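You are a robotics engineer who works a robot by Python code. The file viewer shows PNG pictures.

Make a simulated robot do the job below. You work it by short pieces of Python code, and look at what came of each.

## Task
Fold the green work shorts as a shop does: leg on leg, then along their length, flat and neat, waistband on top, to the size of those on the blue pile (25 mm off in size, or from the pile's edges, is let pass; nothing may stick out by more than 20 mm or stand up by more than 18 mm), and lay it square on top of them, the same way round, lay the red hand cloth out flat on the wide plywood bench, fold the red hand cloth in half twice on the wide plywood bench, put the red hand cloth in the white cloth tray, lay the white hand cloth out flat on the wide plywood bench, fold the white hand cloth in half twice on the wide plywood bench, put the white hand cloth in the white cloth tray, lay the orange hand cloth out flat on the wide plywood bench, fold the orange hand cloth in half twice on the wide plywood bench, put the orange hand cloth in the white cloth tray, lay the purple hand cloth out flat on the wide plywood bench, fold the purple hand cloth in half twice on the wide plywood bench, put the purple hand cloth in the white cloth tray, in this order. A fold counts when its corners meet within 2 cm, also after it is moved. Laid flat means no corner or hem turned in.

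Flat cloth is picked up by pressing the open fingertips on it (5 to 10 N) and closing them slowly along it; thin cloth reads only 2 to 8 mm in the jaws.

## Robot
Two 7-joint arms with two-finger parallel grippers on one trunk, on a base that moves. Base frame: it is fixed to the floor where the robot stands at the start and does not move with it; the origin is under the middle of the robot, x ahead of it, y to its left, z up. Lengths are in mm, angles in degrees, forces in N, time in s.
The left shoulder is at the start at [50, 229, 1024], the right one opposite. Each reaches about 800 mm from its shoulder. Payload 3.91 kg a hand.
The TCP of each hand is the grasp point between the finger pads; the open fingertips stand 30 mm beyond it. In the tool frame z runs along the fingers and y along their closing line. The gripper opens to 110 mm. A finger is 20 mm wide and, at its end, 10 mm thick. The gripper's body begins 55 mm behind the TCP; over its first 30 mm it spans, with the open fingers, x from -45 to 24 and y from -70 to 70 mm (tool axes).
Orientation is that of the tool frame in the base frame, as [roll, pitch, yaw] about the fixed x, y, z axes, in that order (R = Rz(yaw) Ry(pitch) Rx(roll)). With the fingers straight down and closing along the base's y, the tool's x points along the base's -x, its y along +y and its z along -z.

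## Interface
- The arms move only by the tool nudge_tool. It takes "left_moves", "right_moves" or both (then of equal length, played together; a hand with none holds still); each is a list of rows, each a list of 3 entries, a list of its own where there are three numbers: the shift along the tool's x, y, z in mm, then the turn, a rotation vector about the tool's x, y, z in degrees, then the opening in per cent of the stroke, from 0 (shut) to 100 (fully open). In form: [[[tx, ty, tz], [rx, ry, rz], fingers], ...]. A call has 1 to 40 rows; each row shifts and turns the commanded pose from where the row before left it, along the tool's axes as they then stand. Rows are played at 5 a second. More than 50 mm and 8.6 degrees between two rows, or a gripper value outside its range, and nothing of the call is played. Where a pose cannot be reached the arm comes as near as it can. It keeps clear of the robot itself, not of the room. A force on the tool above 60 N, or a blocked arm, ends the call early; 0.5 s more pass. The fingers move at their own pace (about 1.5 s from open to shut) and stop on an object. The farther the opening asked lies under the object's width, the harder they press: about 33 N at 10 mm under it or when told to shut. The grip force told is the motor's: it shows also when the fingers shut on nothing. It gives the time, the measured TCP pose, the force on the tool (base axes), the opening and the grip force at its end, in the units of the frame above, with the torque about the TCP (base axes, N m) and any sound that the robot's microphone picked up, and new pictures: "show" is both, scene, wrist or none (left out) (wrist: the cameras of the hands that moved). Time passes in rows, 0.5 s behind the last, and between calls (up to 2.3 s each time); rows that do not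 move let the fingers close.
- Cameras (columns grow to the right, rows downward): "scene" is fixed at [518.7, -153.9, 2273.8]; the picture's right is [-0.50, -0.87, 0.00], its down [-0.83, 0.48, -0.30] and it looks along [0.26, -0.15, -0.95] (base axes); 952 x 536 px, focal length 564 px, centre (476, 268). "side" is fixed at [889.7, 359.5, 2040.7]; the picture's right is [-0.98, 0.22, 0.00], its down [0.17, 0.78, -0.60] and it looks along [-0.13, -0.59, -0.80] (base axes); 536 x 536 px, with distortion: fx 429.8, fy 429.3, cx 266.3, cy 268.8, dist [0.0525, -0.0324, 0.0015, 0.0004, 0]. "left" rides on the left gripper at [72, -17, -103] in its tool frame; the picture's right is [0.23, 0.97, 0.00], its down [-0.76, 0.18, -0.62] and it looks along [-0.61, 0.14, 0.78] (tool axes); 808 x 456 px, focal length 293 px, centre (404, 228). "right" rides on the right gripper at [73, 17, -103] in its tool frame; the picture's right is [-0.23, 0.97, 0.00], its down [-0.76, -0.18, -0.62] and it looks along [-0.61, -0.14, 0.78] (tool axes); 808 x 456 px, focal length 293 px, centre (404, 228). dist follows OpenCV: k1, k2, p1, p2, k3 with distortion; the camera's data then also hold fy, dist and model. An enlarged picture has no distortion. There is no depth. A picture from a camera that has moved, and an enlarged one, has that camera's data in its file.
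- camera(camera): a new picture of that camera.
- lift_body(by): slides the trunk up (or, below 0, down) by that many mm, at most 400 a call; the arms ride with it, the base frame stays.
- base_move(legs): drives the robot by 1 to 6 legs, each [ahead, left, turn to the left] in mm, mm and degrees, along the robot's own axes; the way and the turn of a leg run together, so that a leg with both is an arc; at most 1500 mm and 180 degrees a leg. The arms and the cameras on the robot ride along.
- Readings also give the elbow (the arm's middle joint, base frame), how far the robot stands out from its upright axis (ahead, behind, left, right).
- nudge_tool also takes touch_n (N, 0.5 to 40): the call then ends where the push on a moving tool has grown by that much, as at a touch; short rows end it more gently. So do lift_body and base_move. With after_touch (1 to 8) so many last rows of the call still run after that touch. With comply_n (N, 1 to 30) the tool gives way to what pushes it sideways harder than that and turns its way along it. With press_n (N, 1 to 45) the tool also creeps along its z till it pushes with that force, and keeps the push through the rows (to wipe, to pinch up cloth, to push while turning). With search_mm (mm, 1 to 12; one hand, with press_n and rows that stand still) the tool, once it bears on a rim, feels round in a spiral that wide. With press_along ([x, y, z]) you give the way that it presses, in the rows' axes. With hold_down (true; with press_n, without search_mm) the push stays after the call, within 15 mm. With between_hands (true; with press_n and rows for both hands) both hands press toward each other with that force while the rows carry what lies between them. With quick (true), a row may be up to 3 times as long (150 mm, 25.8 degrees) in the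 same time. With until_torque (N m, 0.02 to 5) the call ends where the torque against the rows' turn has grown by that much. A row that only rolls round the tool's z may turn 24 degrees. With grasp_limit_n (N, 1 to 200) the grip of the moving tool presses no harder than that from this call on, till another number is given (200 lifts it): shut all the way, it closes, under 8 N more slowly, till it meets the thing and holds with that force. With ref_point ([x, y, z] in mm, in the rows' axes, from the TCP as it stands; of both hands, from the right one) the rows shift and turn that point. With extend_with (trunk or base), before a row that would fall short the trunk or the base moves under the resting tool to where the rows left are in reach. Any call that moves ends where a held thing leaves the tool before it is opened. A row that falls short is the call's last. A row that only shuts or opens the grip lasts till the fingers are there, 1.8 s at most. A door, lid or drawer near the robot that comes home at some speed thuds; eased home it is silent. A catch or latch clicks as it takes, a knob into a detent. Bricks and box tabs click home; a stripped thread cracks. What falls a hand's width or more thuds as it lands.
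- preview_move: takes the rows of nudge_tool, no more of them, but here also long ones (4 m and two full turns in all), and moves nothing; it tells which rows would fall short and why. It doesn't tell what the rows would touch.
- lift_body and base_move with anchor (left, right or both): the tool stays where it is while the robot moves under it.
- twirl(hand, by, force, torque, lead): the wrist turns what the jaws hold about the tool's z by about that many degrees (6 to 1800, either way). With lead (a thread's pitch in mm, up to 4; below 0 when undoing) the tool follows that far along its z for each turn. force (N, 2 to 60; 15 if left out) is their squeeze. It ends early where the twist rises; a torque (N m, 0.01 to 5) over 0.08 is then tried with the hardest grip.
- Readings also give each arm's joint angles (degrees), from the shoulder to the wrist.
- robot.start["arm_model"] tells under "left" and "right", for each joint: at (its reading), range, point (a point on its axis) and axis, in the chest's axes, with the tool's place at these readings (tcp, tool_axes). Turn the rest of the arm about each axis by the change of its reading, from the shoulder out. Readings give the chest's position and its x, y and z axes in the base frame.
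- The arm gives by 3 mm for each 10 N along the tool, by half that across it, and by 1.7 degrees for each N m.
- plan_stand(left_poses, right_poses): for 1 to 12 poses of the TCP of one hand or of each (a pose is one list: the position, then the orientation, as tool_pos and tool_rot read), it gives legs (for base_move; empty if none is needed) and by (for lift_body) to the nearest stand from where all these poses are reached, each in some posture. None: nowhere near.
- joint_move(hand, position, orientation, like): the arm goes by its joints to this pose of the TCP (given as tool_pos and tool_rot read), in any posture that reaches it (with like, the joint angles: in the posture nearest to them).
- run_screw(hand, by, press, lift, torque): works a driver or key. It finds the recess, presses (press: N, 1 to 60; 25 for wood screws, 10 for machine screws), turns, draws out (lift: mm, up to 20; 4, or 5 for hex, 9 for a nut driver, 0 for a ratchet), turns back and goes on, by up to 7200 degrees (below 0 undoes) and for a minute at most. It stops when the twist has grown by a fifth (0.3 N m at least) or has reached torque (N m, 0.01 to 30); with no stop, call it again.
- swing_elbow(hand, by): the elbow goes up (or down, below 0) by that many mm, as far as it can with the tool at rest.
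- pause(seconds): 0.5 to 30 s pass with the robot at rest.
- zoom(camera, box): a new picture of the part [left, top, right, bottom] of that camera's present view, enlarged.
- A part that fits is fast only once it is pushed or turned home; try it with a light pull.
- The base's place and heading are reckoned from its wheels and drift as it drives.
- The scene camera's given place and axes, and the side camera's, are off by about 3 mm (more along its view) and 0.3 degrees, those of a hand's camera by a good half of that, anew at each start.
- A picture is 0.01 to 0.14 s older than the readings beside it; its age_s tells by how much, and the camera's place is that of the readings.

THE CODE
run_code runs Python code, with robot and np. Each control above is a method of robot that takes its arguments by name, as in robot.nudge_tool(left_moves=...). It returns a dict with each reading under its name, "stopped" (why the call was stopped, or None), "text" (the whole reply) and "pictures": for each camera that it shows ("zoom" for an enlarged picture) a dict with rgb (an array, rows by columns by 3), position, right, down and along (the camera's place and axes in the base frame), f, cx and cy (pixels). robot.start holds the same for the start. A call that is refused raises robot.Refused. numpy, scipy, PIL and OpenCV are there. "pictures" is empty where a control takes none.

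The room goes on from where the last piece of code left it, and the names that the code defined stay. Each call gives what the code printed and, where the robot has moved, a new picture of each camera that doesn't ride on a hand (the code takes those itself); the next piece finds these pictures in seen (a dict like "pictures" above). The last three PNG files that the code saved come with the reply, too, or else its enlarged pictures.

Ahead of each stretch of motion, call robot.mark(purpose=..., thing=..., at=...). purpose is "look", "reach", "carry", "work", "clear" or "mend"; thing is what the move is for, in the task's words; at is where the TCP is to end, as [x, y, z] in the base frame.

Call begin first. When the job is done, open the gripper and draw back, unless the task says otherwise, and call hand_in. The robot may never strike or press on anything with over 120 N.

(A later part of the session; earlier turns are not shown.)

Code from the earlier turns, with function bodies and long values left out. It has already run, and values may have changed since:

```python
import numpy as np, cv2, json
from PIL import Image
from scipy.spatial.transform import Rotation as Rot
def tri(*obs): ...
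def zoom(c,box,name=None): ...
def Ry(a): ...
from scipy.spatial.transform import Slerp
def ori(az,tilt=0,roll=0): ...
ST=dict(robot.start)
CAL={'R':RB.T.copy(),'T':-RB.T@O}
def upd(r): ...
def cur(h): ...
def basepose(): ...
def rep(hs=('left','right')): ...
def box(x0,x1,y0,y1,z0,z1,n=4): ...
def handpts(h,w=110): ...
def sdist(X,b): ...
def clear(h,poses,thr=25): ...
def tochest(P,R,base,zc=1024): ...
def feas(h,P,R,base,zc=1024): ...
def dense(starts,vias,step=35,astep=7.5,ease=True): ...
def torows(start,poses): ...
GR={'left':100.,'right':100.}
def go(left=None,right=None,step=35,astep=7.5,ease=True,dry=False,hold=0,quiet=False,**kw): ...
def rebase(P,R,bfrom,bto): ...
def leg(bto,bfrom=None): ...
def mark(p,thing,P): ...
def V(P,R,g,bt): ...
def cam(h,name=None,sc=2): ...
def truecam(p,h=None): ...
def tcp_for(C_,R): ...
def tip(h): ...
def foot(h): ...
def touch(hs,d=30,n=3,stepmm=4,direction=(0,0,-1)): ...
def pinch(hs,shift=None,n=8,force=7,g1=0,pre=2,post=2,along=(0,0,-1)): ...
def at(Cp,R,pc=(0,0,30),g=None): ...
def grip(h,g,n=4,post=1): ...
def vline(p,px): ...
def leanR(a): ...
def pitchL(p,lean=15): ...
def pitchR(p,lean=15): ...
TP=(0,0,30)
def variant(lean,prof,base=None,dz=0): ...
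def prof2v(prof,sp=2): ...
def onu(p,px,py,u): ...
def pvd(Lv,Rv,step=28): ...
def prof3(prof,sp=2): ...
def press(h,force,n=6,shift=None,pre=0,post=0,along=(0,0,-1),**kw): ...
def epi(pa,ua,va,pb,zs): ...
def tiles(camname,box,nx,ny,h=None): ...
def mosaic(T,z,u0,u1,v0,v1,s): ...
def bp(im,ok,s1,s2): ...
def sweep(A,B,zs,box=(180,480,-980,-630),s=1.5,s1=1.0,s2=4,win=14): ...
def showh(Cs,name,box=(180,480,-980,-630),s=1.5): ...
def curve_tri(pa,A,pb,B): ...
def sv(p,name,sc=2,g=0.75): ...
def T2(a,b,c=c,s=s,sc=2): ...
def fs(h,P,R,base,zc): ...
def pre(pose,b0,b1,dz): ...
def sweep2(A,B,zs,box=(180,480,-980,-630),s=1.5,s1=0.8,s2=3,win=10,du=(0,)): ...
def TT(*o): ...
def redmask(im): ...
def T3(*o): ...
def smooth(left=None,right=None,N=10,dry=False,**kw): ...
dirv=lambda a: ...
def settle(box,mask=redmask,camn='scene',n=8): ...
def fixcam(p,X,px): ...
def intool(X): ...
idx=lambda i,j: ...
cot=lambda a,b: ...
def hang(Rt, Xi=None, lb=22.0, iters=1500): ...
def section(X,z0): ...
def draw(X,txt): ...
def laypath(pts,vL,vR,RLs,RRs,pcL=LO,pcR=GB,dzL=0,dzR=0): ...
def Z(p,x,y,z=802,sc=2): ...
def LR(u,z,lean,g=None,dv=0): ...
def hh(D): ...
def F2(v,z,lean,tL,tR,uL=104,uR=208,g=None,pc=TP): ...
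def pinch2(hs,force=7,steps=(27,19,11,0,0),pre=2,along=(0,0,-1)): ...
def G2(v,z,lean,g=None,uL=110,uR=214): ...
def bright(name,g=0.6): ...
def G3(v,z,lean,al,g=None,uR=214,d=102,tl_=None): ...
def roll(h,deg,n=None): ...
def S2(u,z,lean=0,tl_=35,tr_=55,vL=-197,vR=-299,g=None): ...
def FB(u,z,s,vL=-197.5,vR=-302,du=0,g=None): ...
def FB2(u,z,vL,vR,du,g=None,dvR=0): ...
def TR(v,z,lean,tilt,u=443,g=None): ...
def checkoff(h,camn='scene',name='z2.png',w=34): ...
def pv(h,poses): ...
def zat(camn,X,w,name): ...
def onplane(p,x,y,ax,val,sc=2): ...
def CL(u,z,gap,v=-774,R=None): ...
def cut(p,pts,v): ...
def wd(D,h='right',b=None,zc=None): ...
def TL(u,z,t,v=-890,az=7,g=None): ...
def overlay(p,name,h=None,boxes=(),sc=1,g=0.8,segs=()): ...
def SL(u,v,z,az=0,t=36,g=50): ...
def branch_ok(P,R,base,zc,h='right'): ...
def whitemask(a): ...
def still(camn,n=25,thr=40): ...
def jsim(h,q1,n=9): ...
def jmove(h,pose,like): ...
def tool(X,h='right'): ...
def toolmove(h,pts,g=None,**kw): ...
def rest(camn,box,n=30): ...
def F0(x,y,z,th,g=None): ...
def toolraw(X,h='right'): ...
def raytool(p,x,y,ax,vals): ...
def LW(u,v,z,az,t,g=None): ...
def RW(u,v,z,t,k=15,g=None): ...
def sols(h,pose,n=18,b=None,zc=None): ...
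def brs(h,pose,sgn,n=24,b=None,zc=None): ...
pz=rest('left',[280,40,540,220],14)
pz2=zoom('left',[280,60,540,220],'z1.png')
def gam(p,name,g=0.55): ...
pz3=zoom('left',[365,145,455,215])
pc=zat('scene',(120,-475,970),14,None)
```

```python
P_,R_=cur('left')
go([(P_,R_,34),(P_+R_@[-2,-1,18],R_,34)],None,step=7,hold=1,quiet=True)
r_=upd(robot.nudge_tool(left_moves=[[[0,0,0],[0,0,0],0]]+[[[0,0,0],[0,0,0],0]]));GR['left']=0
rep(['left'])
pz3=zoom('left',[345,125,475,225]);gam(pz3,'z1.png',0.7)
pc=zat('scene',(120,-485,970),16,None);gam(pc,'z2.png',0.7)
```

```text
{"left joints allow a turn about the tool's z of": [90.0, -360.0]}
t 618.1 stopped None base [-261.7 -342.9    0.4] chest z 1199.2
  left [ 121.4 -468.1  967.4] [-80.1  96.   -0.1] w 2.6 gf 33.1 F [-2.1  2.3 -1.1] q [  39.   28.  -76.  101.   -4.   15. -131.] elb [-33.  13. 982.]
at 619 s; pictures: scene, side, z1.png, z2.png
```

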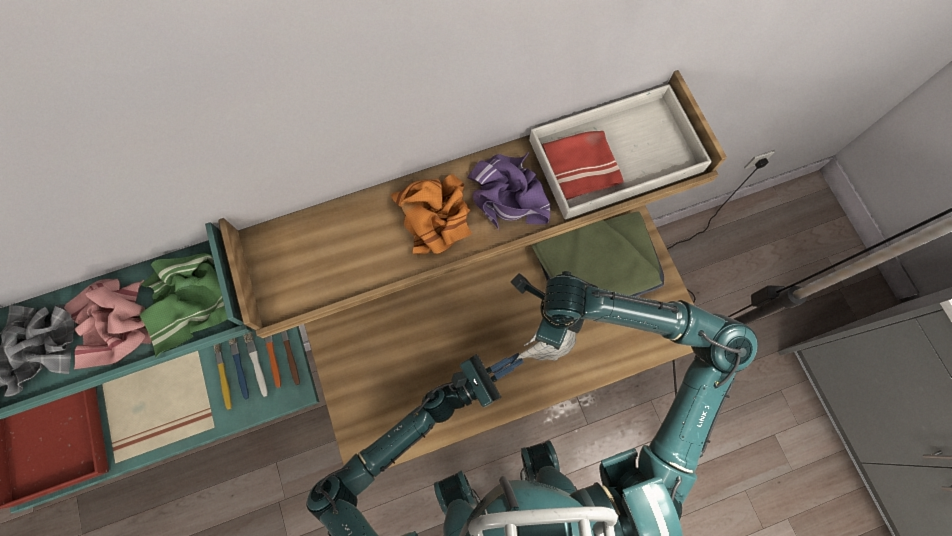

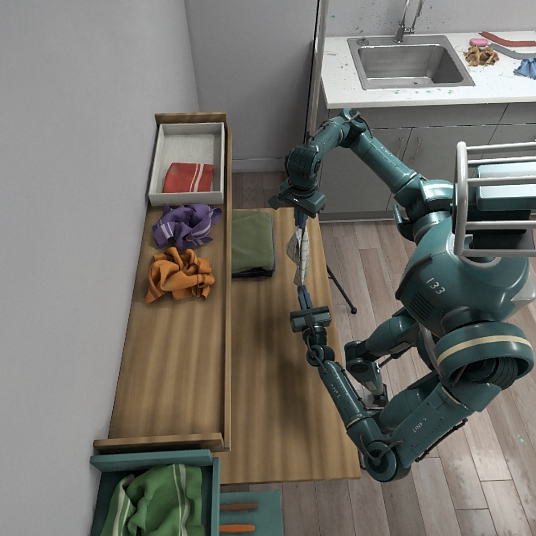

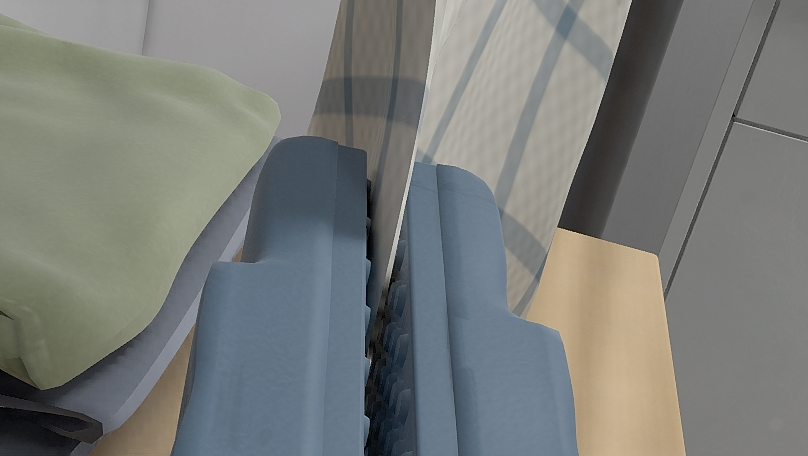

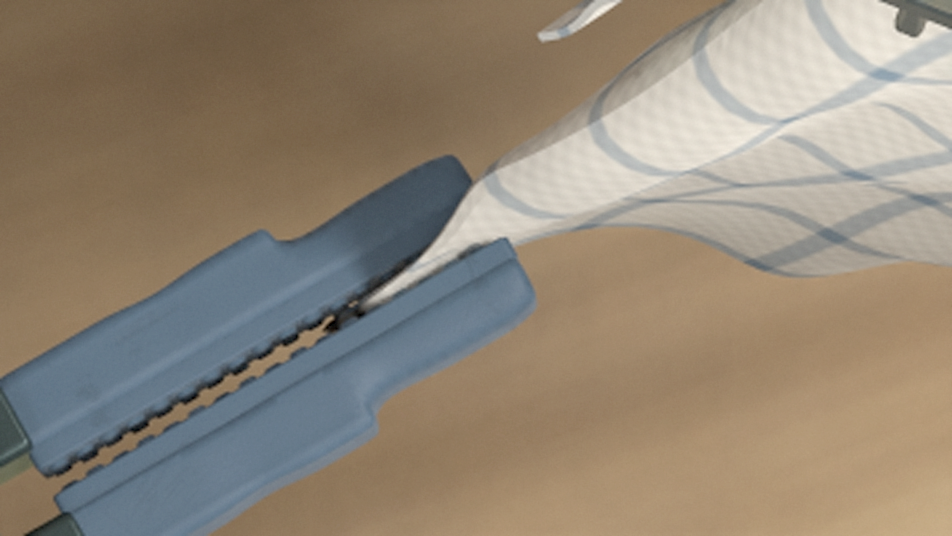

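```python
print(CAL['T'],{k:ST[k] for k in ST if 'stand' in k})
CLf=(10,0,16)
Pl,Rl=cur('left');Pr,Rr=cur('right');print(Pl+Rl@CLf,Pr+Rr@[-10,0,22],np.linalg.norm(Pl+Rl@CLf-Pr-Rr@[-10,0,22]))
bb=np.array([-400,-480,0.]);zc=1120
vl=-280
def show(h,nm,pose):
    P,R,_=pose;Pc,Rc_=tochest(P,R,bb,zc);d=np.linalg.norm(Pc-Rc_[:,2]*190-[50,229*(1 if h=='left' else -1),0])
    print(h,nm,'d',int(d))
    for sg in (1,-1):
        s=brs(h,pose,sg,24,bb,zc)
        if s: print('    ',sg,[x[0] for x in s],s[len(s)//2])
for az in (0,15):
    for ro in (-90,90): show('right','clamp az%d roll%d'%(az,ro),at((-2,vl-14,803),ori(az,87,ro)))
for ro in (0,180): show('right','mid roll%d'%ro,at((5,vl-140,925),ori(0,87,ro)))
for ro in (-90,90): show('right','end roll%d'%ro,at((30,vl-268,818),ori(0,80,ro)))
show('left','lay',at((98,vl-22,810),Ry(12)@ori(-90,35)))
show('left','mid',at((115,vl-140,925),ori(0,0)))
show('left','end',at((135,vl-255,815),ori(0,0)))
show('right','lay',at((140,vl-255,810),Ry(10)@ori(90,15,180)))
```

```text
[-554.6 -264.7    0. ] {'stands out': [490.0, 300.0, 420.0, 490.0]}
[ 123.9 -482.8  979. ] [ 128.7 -551.8 1191.1] 223.07068963034408
right clamp az0 roll-90 d 531
     1 [0, 15, 30, 45, 60] (30, [24, -19, -91, 67, 117, 89, 5])
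     -1 [45, 60] (60, [41, -22, -111, 67, -37, -102, -165])
right clamp az0 roll90 d 531
     1 [45, 60] (60, [41, -22, -111, 67, 143, 102, -165])
     -1 [0, 15, 30, 45, 60] (30, [24, -19, -91, 67, -63, -89, 5])
right clamp az15 roll-90 d 489
     1 [0, 15, 30, 45, 60, 75, 90] (45, [33, -8, -99, 81, 126, 82, 6])
     -1 [60, 75, 90] (75, [51, -14, -119, 81, -32, -95, -160])
right clamp az15 roll90 d 489
     1 [60, 75, 90] (75, [51, -14, -119, 81, 148, 95, -160])
     -1 [0, 15, 30, 45, 60, 75, 90] (45, [33, -8, -99, 81, -54, -82, 6])
right mid roll0 d 368
     1 [0, 15, 30, 45, 60] (30, [26, 3, -82, 113, 120, 93, 68])
     -1 [0, 15, 30, 45, 60] (30, [26, 3, -82, 113, -60, -93, -112])
right mid roll180 d 368
     1 [0, 15, 30, 45, 60] (30, [26, 3, -82, 113, 120, 93, -112])
     -1 [0, 15, 30, 45, 60] (30, [26, 3, -82, 113, -60, -93, 68])
right end roll-90 d 349
     1 [0, 15, 30, 45, 60, 75, 90] (45, [24, 30, -81, 118, 128, 83, -3])
     -1 [0, 15, 30, 75, 90, 105, 120] (75, [52, 27, -111, 118, -36, -101, -164])
right end roll90 d 349
     1 [0, 15, 30, 75, 90] (30, [10, 26, -67, 118, 122, 72, 169])
     -1 [0, 15, 30, 45, 60, 75, 90, 105, 120] (60, [38, 30, -97, 118, -45, -93, 6])
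left lay d 509
     1 [30, 45, 60, 75, 90, 105, 120, 135] (90, [73, 45, -87, 75, -62, 72, -66])
     -1 [30, 45, 60, 75, 90, 105, 120] (75, [61, 43, -66, 75, 105, -81, 118])
left mid d 495
     1 [60, 75, 90, 105, 120, 135] (105, [102, 18, -104, 79, -77, 83, 59])
     -1 [60, 75, 90, 105, 120, 135] (105, [102, 18, -104, 79, 103, -83, -121])
left end d 568
     1 [30, 45, 60, 75, 90, 105, 120, 135] (90, [82, -5, -94, 51, -94, 82, 56])
     -1 [15, 30, 45, 60, 75, 90, 105, 120, 135] (75, [76, -5, -81, 51, 73, -89, -125])
right lay d 549
     1 [15, 30, 45, 60, 75, 90, 105, 120, 135] (75, [73, 16, -77, 60, -90, 86, 132])
     -1 [15, 30, 45, 60, 75, 90, 105, 120, 135] (75, [73, 16, -77, 60, 90, -86, -48])
at 619 s; pictures: none, as the robot has not moved
```

```python
CRf=(-10,0,22)
def DL(u,v,z,lean=0,t=35,g=None): return at((u,v,z),Ry(-lean)@ori(-90,t),CLf,g)
def DR(u,v,z,lean=0,t=15,g=None): return at((u,v,z),Ry(-lean)@ori(90,t,180),CRf,g)
sr=Slerp([0,1],Rot.from_matrix([Rr,ori(90,15,180)]))
Lv=[at((120,-385,985),ori(-84,74),CLf),at((114,-275,998),ori(-88,52),CLf),DL(108,-180,1015)]
Rv=[at((125,-520,1158),sr(0.33).as_matrix(),CRf),at((120,-472,1098),sr(0.68).as_matrix(),CRf),DR(115,-405,1015)]
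D=go(Lv,Rv,step=30,astep=8,dry=True);print(wd(D,'left'),wd(D,'right'),hh(D))
print([int(np.linalg.norm(a[0]+a[1]@CLf-b[0]-b[1]@CRf)) for a,b in zip(D['left'],D['right'])])
print(leg((-400,-480,0)))
```

```text
rows 19 {'left': {}, 'right': {}}
every row is in reach
[422, 410, 397, 385, 375, 365, 357, 350, 344, 339, 335, 333, 331, 329, 327, 327, 327, 327, 327] [408, 410, 410, 410, 409, 408, 406, 403, 398, 393, 387, 380, 374, 367, 360, 353, 347, 342, 341] [204, 203, 201, 201, 200, 200, 201, 194, 188, 183, 180, 178, 178, 181, 185, 188, 183, 181, 181]
[222, 222, 221, 220, 220, 219, 219, 219, 219, 219, 219, 220, 221, 221, 221, 221, 222, 224, 225]
[-138.73618881460078, -136.60968133866365, -0.40000000000000036]
at 619 s; pictures: scene, side
```

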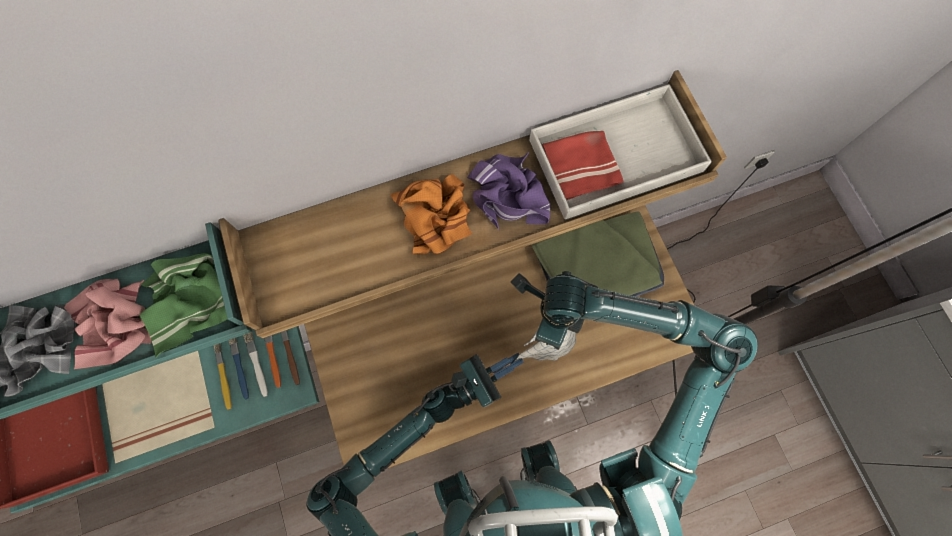

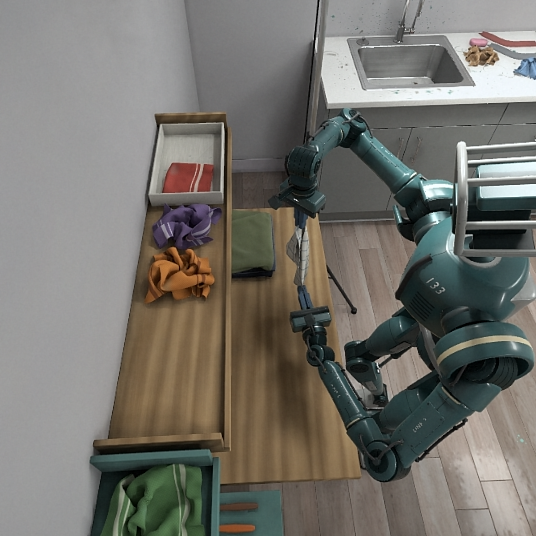

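```python
mark('mend','white hand cloth',Rv[-1][0])
go(Lv,Rv,step=30,astep=8)
mark('carry','white hand cloth',cur('right')[0]+[-138,-137,0])
r_=upd(robot.base_move(legs=[leg((-400,-480,0))]));rep()
pr=cam('right','r.png');pl=cam('left','l.png')
ps=zat('side',(-25,-420,940),62,'z2.png')
```

```text
{"left joints allow a turn about the tool's z of": [120.0, -230.0], "right joints allow a turn about the tool's z of": [210.0, -160.0]}
t 622.8 stopped None base [-261.7 -342.9    0.4] chest z 1199.4
  left [ 108.9 -162.6 1023.1] [-90.2  34.8  -0.1] w 2.6 gf 33.5 F [-0.1 -1.2 -1.1] q [ 132.   65. -144.  122.  -51.   47.  -60.] elb [ -98.  161. 1282.]
  right [ 115.4 -420.1 1033. ] [ 89.3  15.5 179.3] w 2.0 gf 33.0 F [-0.6  1.5 -0.3] q [ 114.   35. -114.  118.  107.  -58.  -14.] elb [  32. -738. 1299.]
t 624.9 stopped None base [-394.6 -475.9   -0.5] chest z 1199.1
  left [ -24.8 -300.4 1023. ] [-90.6  34.9  -0.1] w 2.6 gf 32.6 F [-0.7 -1.1 -0.8] q [ 132.   65. -144.  122.  -51.   47.  -60.] elb [-229.   25. 1282.]
  right [ -19.9 -557.3 1032.9] [ 89.   15.5 179.3] w 2.0 gf 33.7 F [-0.1  1.4 -0.5] q [ 114.   35. -114.  118.  107.  -58.  -14.] elb [-106. -875. 1300.]
at 627 s; pictures: scene, side, r.png, l.png, z2.png
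```

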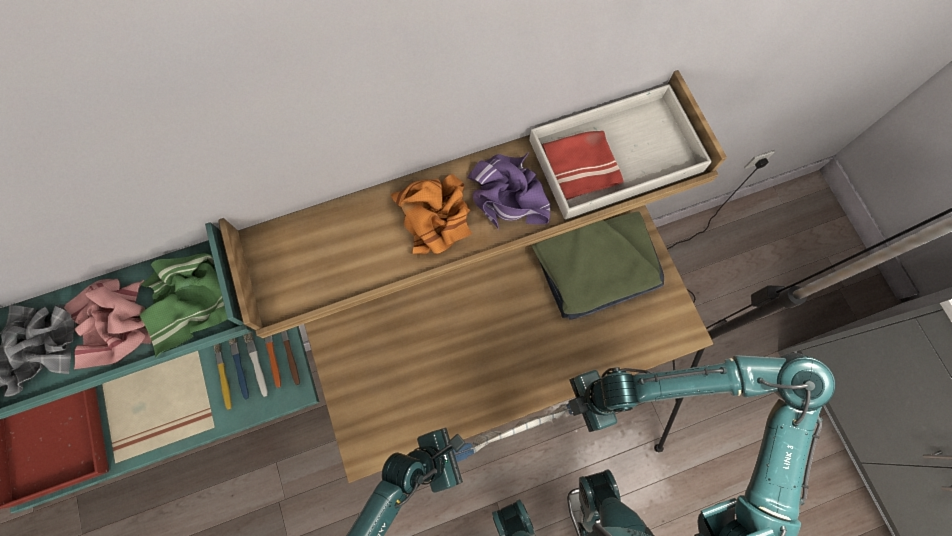

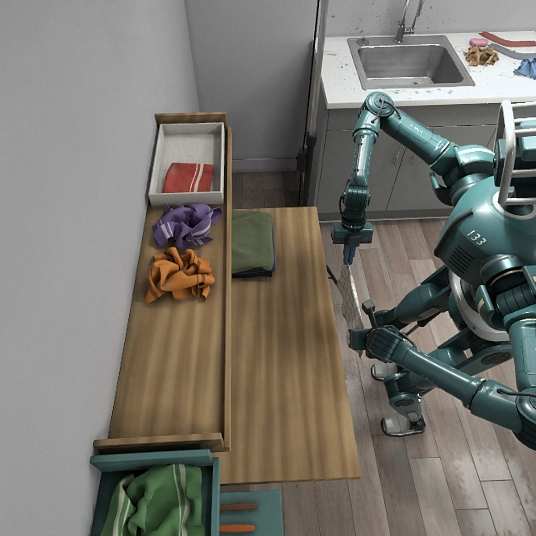

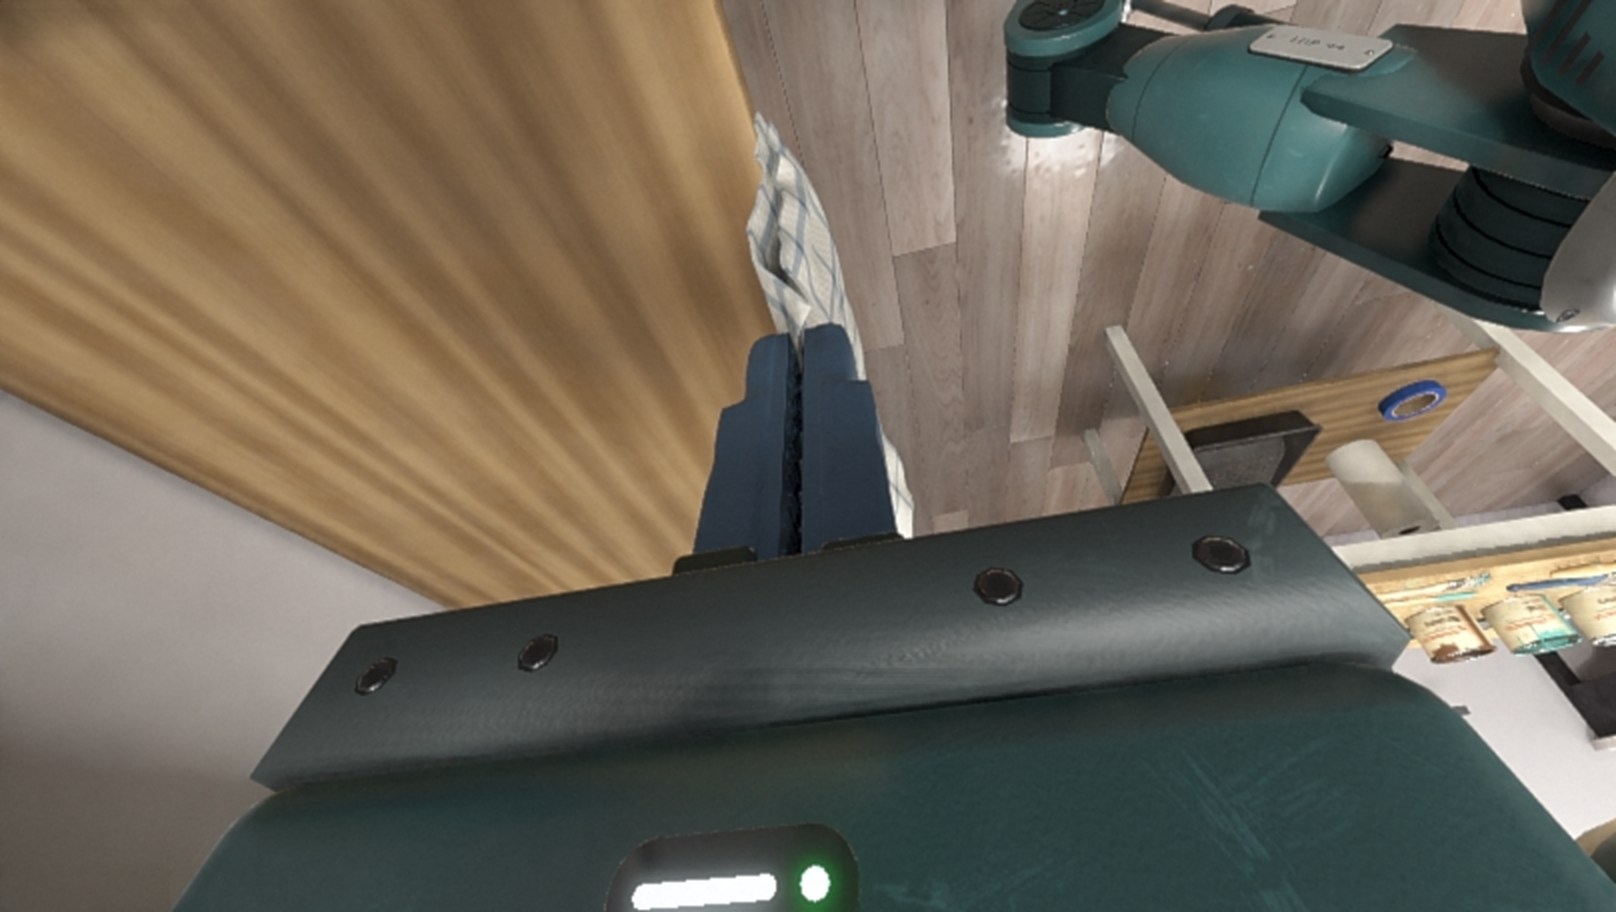

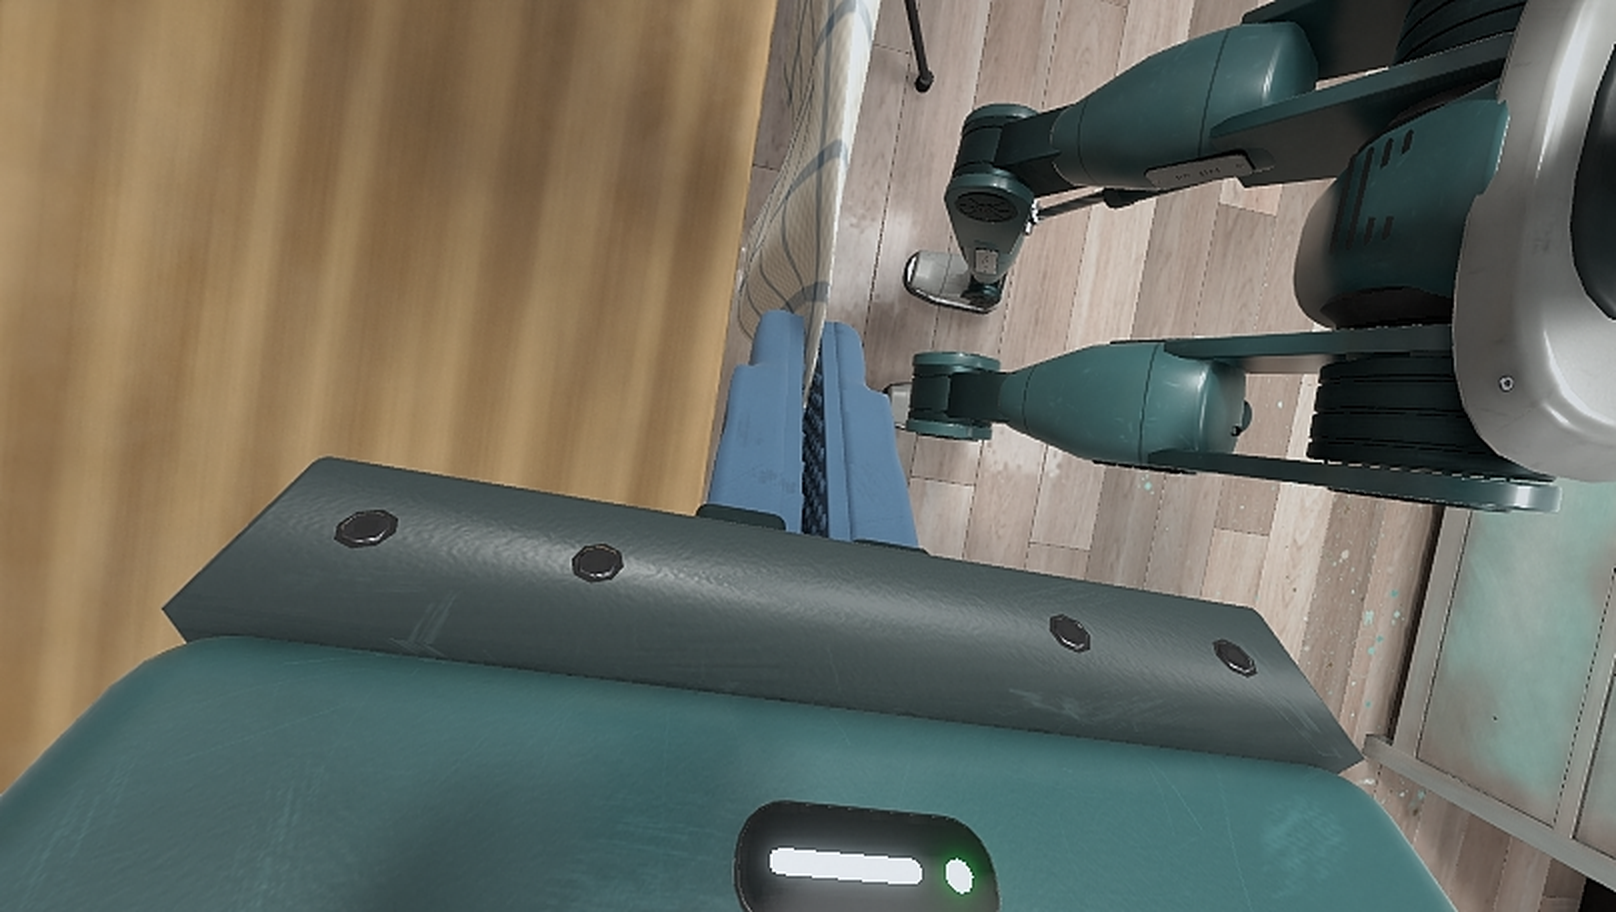

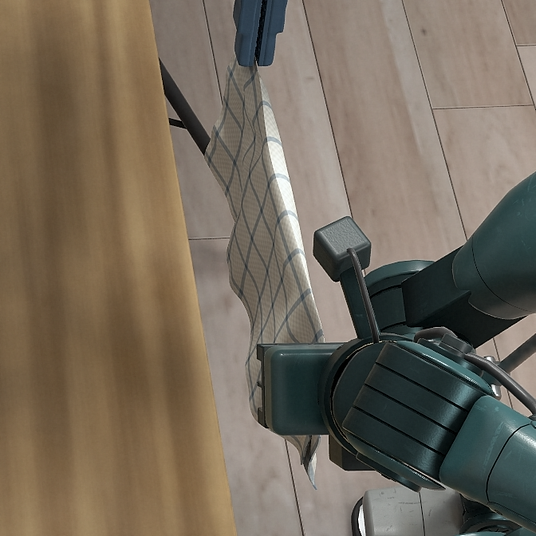

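```python
plt_=truecam(pl,'left');prt=truecam(pr,'right')
print('left cam edge',Z(plt_,778,2,800),Z(plt_,741,250,800),Z(plt_,700,500,800))
print('right cam edge',Z(prt,722,2,800),Z(prt,750,110,800))
checkoff('right','side','z1.png',16);checkoff('left','scene','z2.png',40);
```

```text
left cam edge [   4.  -533.6  800. ] [   0.8 -394.4  800. ] [  -0.5 -247.   800. ]
right cam edge [   0.2 -572.8  800. ] [   1.8 -527.4  800. ]
at 627 s; pictures: z1.png, z2.png
```

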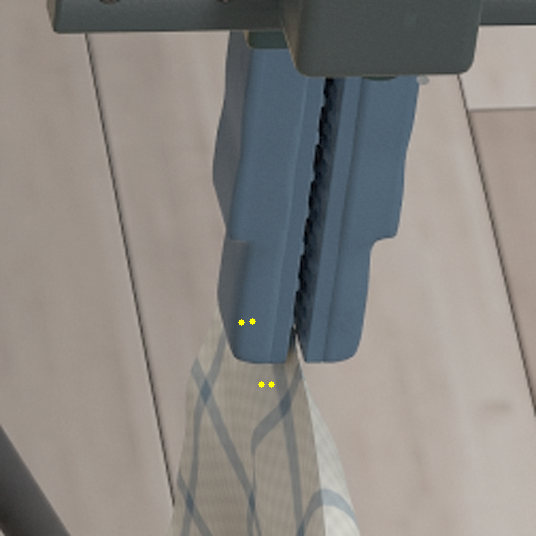

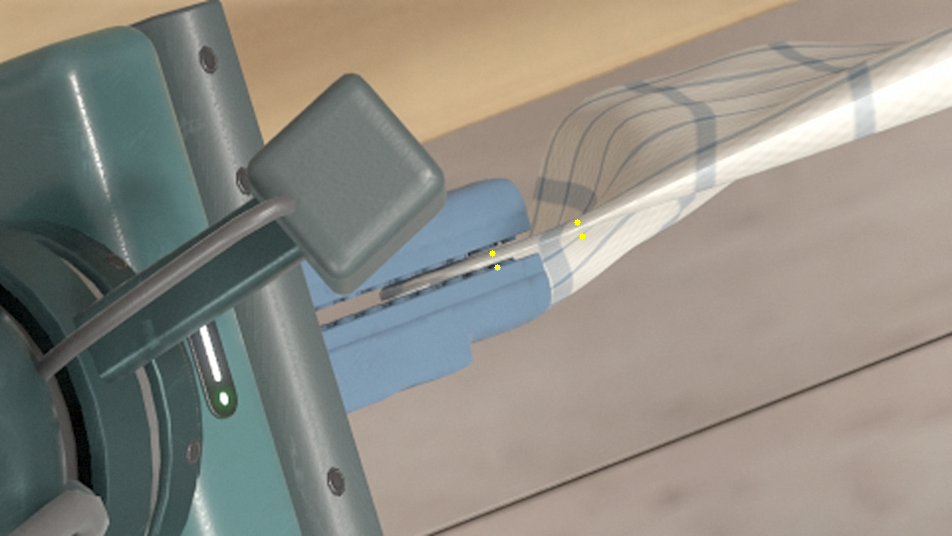

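```python
mark('work','white hand cloth',DR(128,-542,820,-8)[0])
r_=upd(robot.lift_body(by=-70));rep()
Pl,Rl=cur('left');Pr,Rr=cur('right');print(Pl+Rl@CLf,Pr+Rr@CRf)
Lv=[DL(-34,-318,905,-4),DL(-12,-318,878,-8),DL(42,-318,853,-12),DL(88,-318,833,-12)]
Rv=[DR(-28,-541,903,-4),DR(0,-541,872,-6),DR(68,-540,843,-8),DR(126,-538,821,-8)]
D=go(Lv,Rv,step=22,dry=True);print(wd(D,'left'),wd(D,'right'))
```

```text
t 628.3 stopped None base [-395.  -476.3   -0.5] chest z 1130.4
  left [ -25.2 -301.5  954.2] [-90.5  34.9  -0. ] w 2.6 gf 32.7 F [-0.4  0.2 -1. ] q [ 132.   65. -144.  122.  -51.   47.  -60.] elb [-229.   24. 1213.]
  right [ -20.8 -557.5  964.1] [ 89.   15.5 179.3] w 2.0 gf 32.9 F [-0.5  0.8 -0.1] q [ 114.   35. -114.  118.  107.  -58.  -14.] elb [-106. -875. 1230.]
[ -25.3 -318.9  946.8] [ -20.6 -542.   945.6]
rows 12 {'left': {('fing', 'bench'): (8, 11)}, 'right': {('fing', 'bench'): (7, 11)}}
every row is in reach
[323, 325, 333, 352, 373, 392, 412, 432, 450, 467, 482, 488] [339, 343, 350, 368, 390, 410, 433, 455, 476, 497, 516, 523]
at 629 s; pictures: scene, side
```

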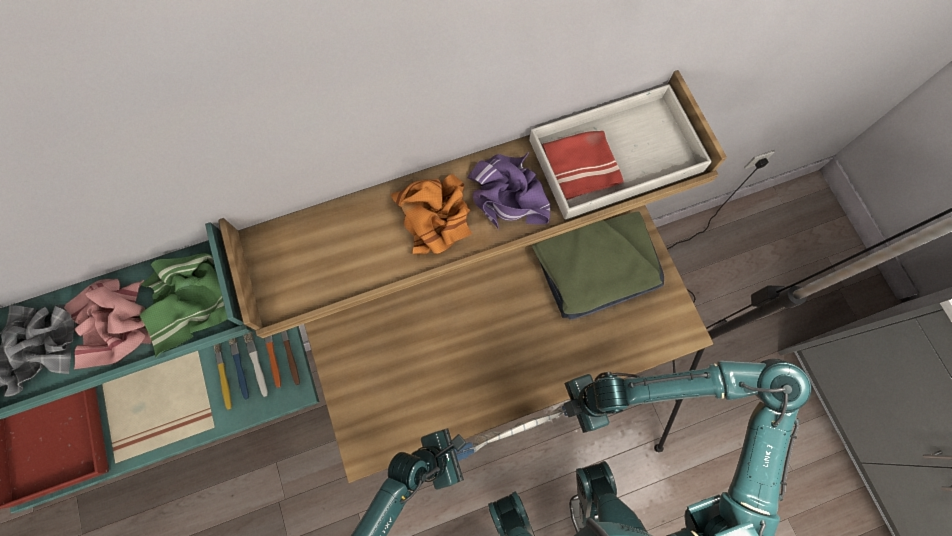

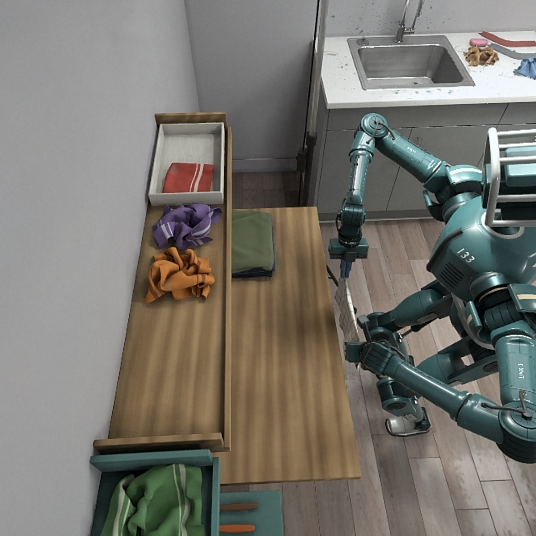

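```python
go(Lv,Rv,step=22)
ps=zat('side',(50,-420,800),62,'z2.png')
pc=zat('scene',(50,-420,800),100,'z1.png')
pl=cam('left','l.png')
```

```text
{"left joints allow a turn about the tool's z of": [100.0, -260.0], "right joints allow a turn about the tool's z of": [230.0, -120.0]}
t 631.5 stopped None base [-395.  -476.3   -0.5] chest z 1129.0
  left [  89.8 -300.5  839.3] [-106.8   36.7  -20.5] w 2.6 gf 33.1 F [ 0.1  0.2 -0.7] q [  91.   46. -119.   80.  -42.   60.  -74.] elb [-117.  -43. 1125.]
  right [ 128.1 -554.2  839.3] [ 117.6   17.  -151.5] w 2.1 gf 32.9 F [-0.4  0.5  1.4] q [  90.   18. -112.   68.  116.  -65.  -48.] elb [ -50. -791. 1121.]
at 633 s; pictures: scene, side, z2.png, z1.png, l.png
```

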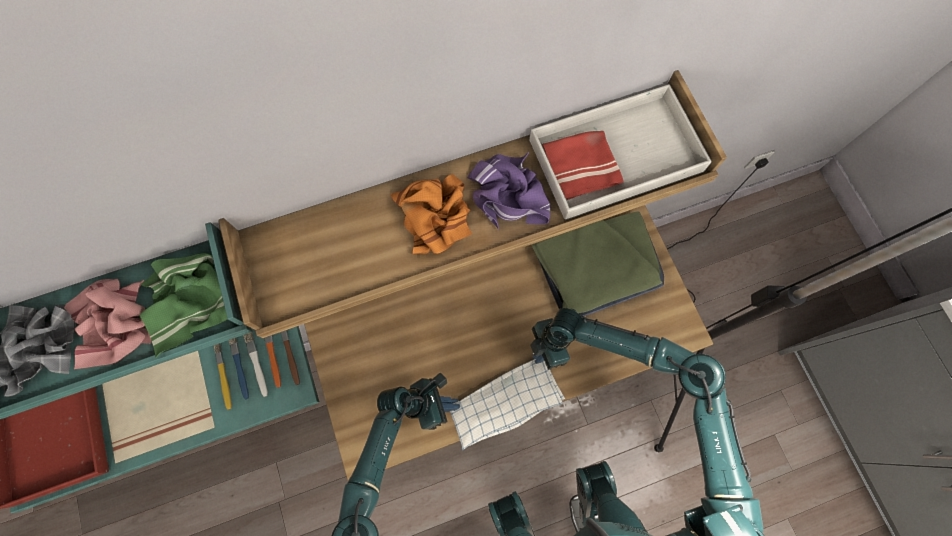

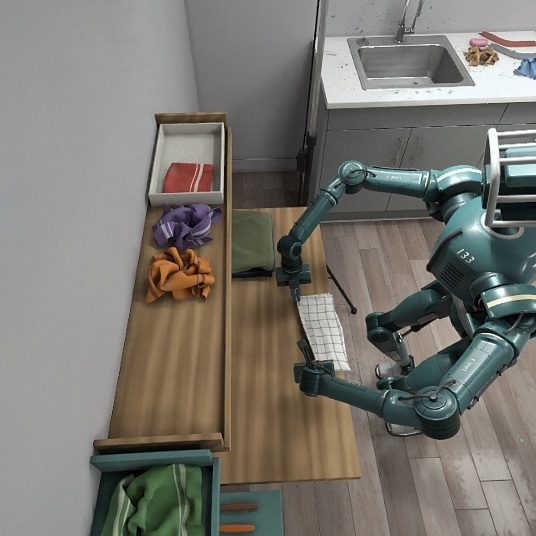

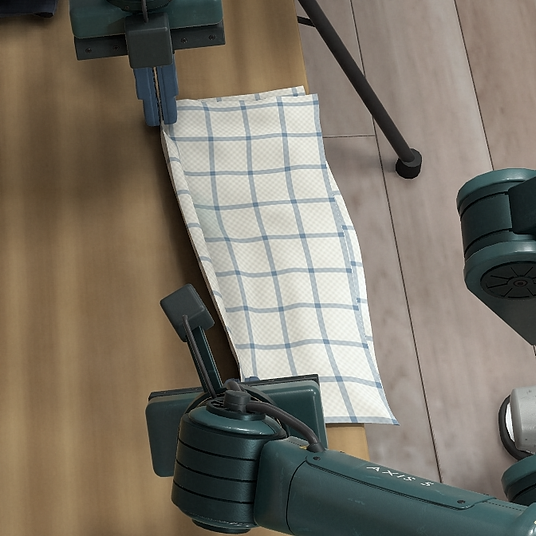

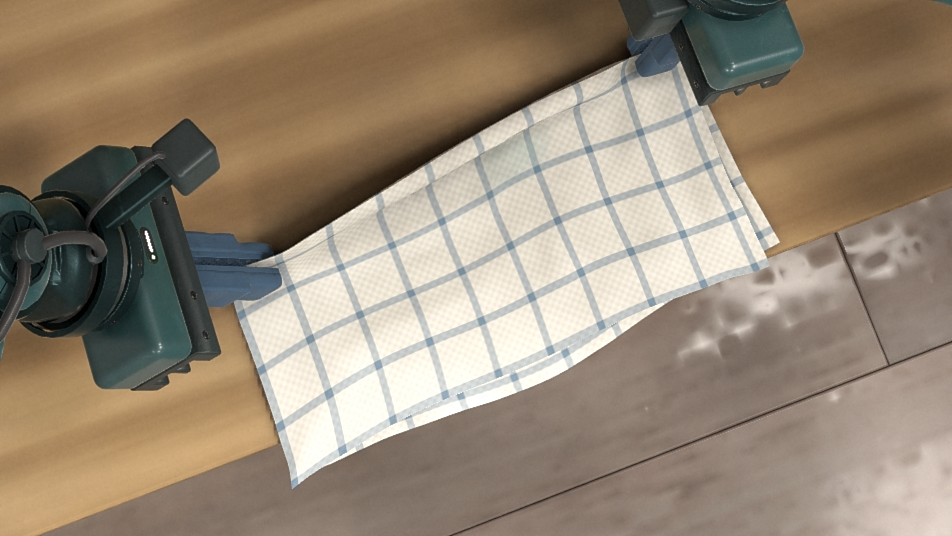

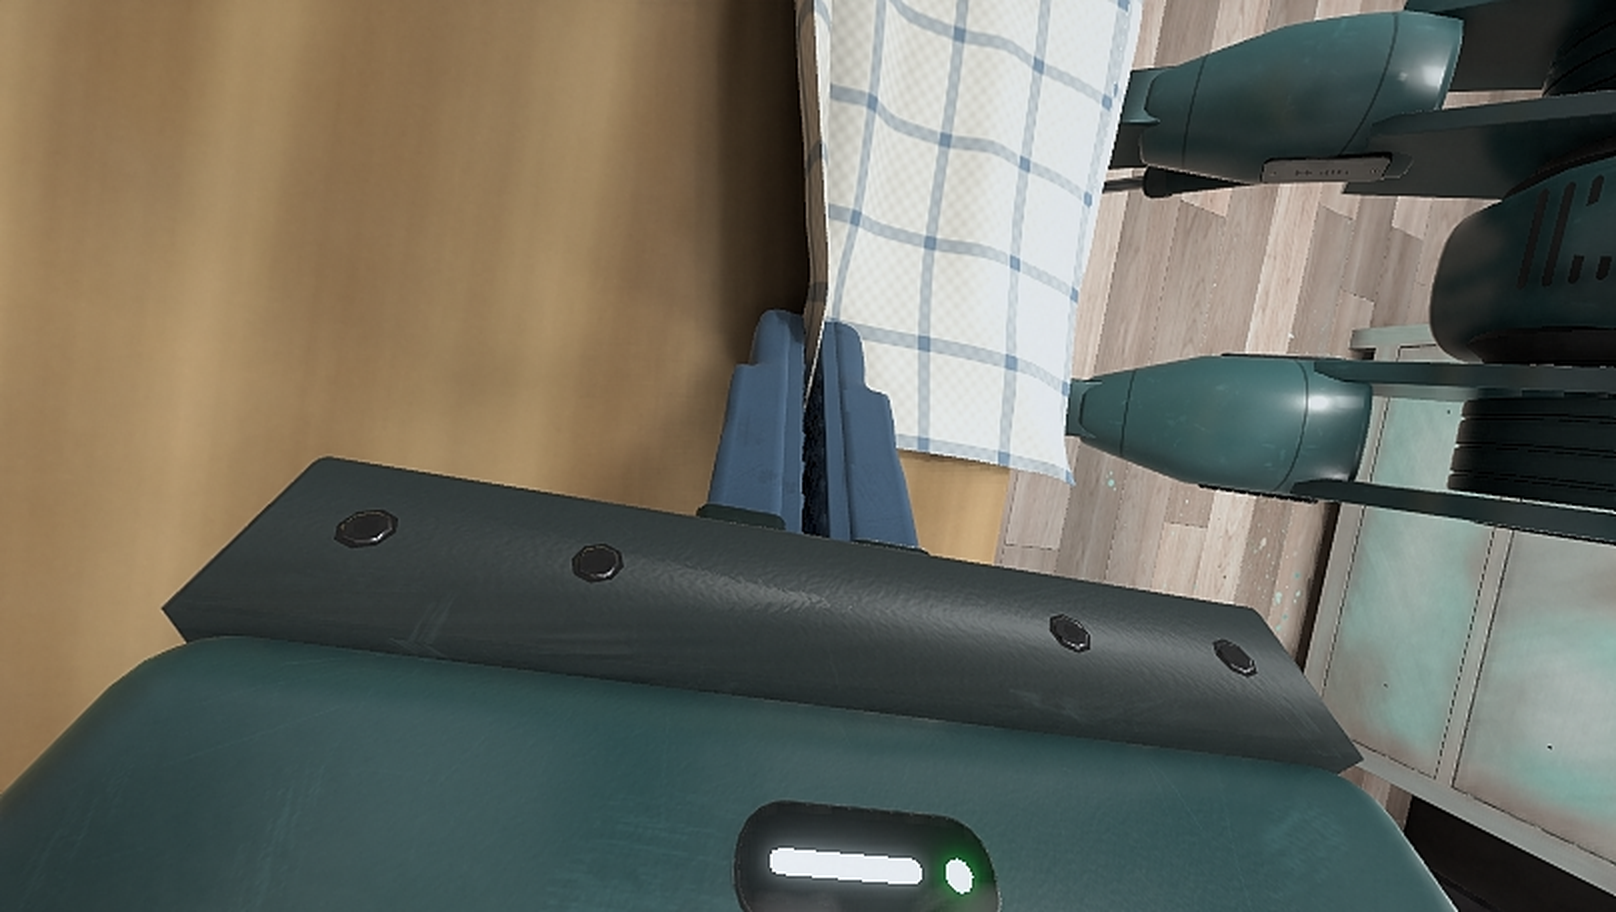

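```python
print('LT',T3((ps,399,424,1),(pc,293,489,1)),Z(pc,293,489,800,1),'RT',Z(pc,768,265,804,1),'RB',Z(pc,779,243,802,1))
print(Z(truecam(pl,'left'),1074,486,800))
vl=-287
def CP(u,v,z,az,t,ro,g=None): return at((u,v,z),ori(az,t,ro),TP,g)
for nm,r0,r1,r2 in (('A',90,180,262),('B',-90,0,90)):
    Rv=[DR(137,-537,821,-8,g=0),DR(137,-537,824,-8,g=16),DR(128,-530,865,0,g=25),CP(30,-450,900,25,50,r0 if nm=='A' else 0,35),CP(-45,vl-22,830,12,82,r0,40),CP(-3,vl-14,803,10,87,r0,40)]
    print(nm);D=go(None,Rv,step=35,astep=8.3,dry=True)
    Rv+=[CP(0,vl-55,890,6,87,(r0+r1)/2),CP(8,vl-140,925,3,87,r1),CP(16,vl-225,890,0,85,(r1+r2)/2),CP(26,vl-268,820,0,80,r2)]
    D=go(None,Rv,step=35,astep=8.3,dry=True)
```

```text
LT (array([ -23.7, -289.7,  808.7]), [1.5, 1.5]) [ -22.4 -290.2  800. ] RT [  -2.3 -566.8  804. ] RB [   6.3 -577.1  802. ]
[ -25.6 -297.7  800. ]
A
rows 17 {'right': {('fing', 'bench'): (2, 16)}}
every row is in reach
rows 38 {'right': {('fing', 'bench'): (2, 17)}}
every row is in reach
B
rows 31 {'right': {('fing', 'bench'): (2, 30)}}
every row is in reach
rows 53 {'right': {('fing', 'bench'): (2, 31)}}
every row is in reach
at 633 s; pictures: scene, side
```

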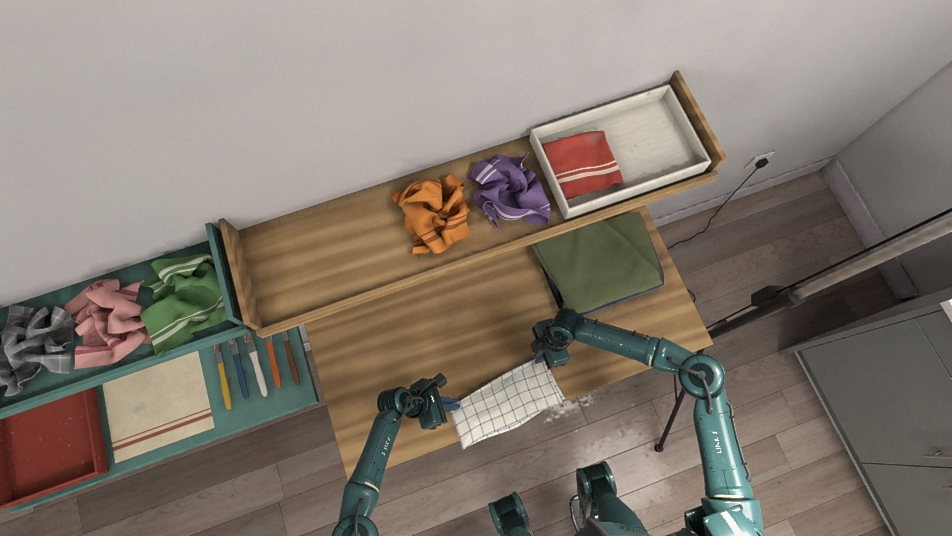

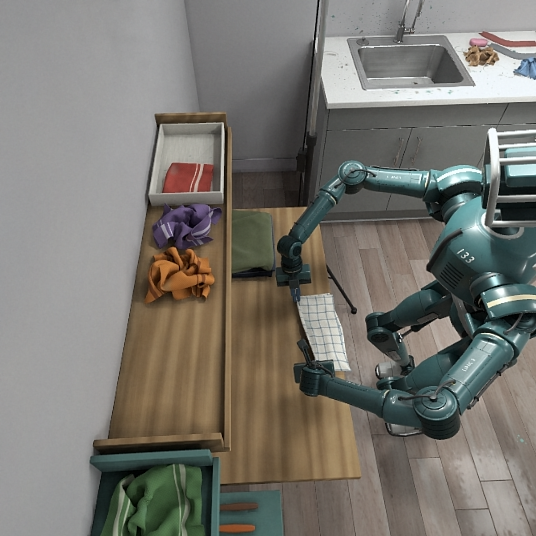

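```python
vl=-290
Rv1=[DR(138,-536,820,-10,g=0),DR(138,-536,823,-10,g=16)]
Rv2=[DR(128,-530,865,0,g=25),CP(25,-455,900,25,50,0,35),CP(-45,vl-35,840,14,78,-75,40),CP(-44,vl-18,803,10,87,-90,40)]
D=go(None,Rv1+Rv2,step=35,astep=8.3,dry=True);d_=hh({'left':[(*cur('left'),0)]*len(D['right']),'right':D['right']});print(d_)
assert min(d_)>25
go(None,Rv1,step=[8,2],quiet=True)
mark('reach','white hand cloth',CP(-3,vl-14,803,10,87,-90)[0])
go(None,Rv2,step=35,astep=8.3)
pr=cam('right','r.png')
ps=zat('side',(50,-420,800),62,'z2.png')
pc=zat('scene',(50,-420,800),100,'z1.png')
```

```text
rows 30 {'right': {('fing', 'bench'): (6, 0)}}
right hand would fall short: row 28, 29, 30 (row 28: the arm would meet the robot's body; short by 5.0 mm and 2.0 degrees; no clear posture reaches the last pose from here; it does with the base -71.0 mm ahead and 71.0 to the left; it does with the tool turned by [0.0, 15.0, 0.0] degrees about the base axes; with extend_with the robot looks for a place from which the rows are in reach)
[174, 172, 167, 156, 149, 142, 130, 123, 121, 124, 132, 136, 138, 141, 148, 147, 145, 138, 130, 122, 115, 110, 108, 103, 94, 89, 88, 91, 97, 100]
{"right joints allow a turn about the tool's z of": [240.0, -120.0]}
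{'right hand out of reach, approached as far as the arm can': "row 28 (row 28: the arm would meet the robot's body; short by 6.0 mm and 2.0 degrees)", "right joints allow a turn about the tool's z of": [200.0, -30.0]}
t 640.3 stopped None base [-395.  -476.3   -0.5] chest z 1130.2
  right [ -73.8 -327.   836.2] [ 12.3  80.3 -79.4] w 44.7 gf 0.1 F [-0.2 -0.3  0.3] q [  66.  -23. -129.   93.   -4. -110. -138.] elb [-100. -573. 1006.]
at 640 s; pictures: scene, side, r.png, z2.png, z1.png
```

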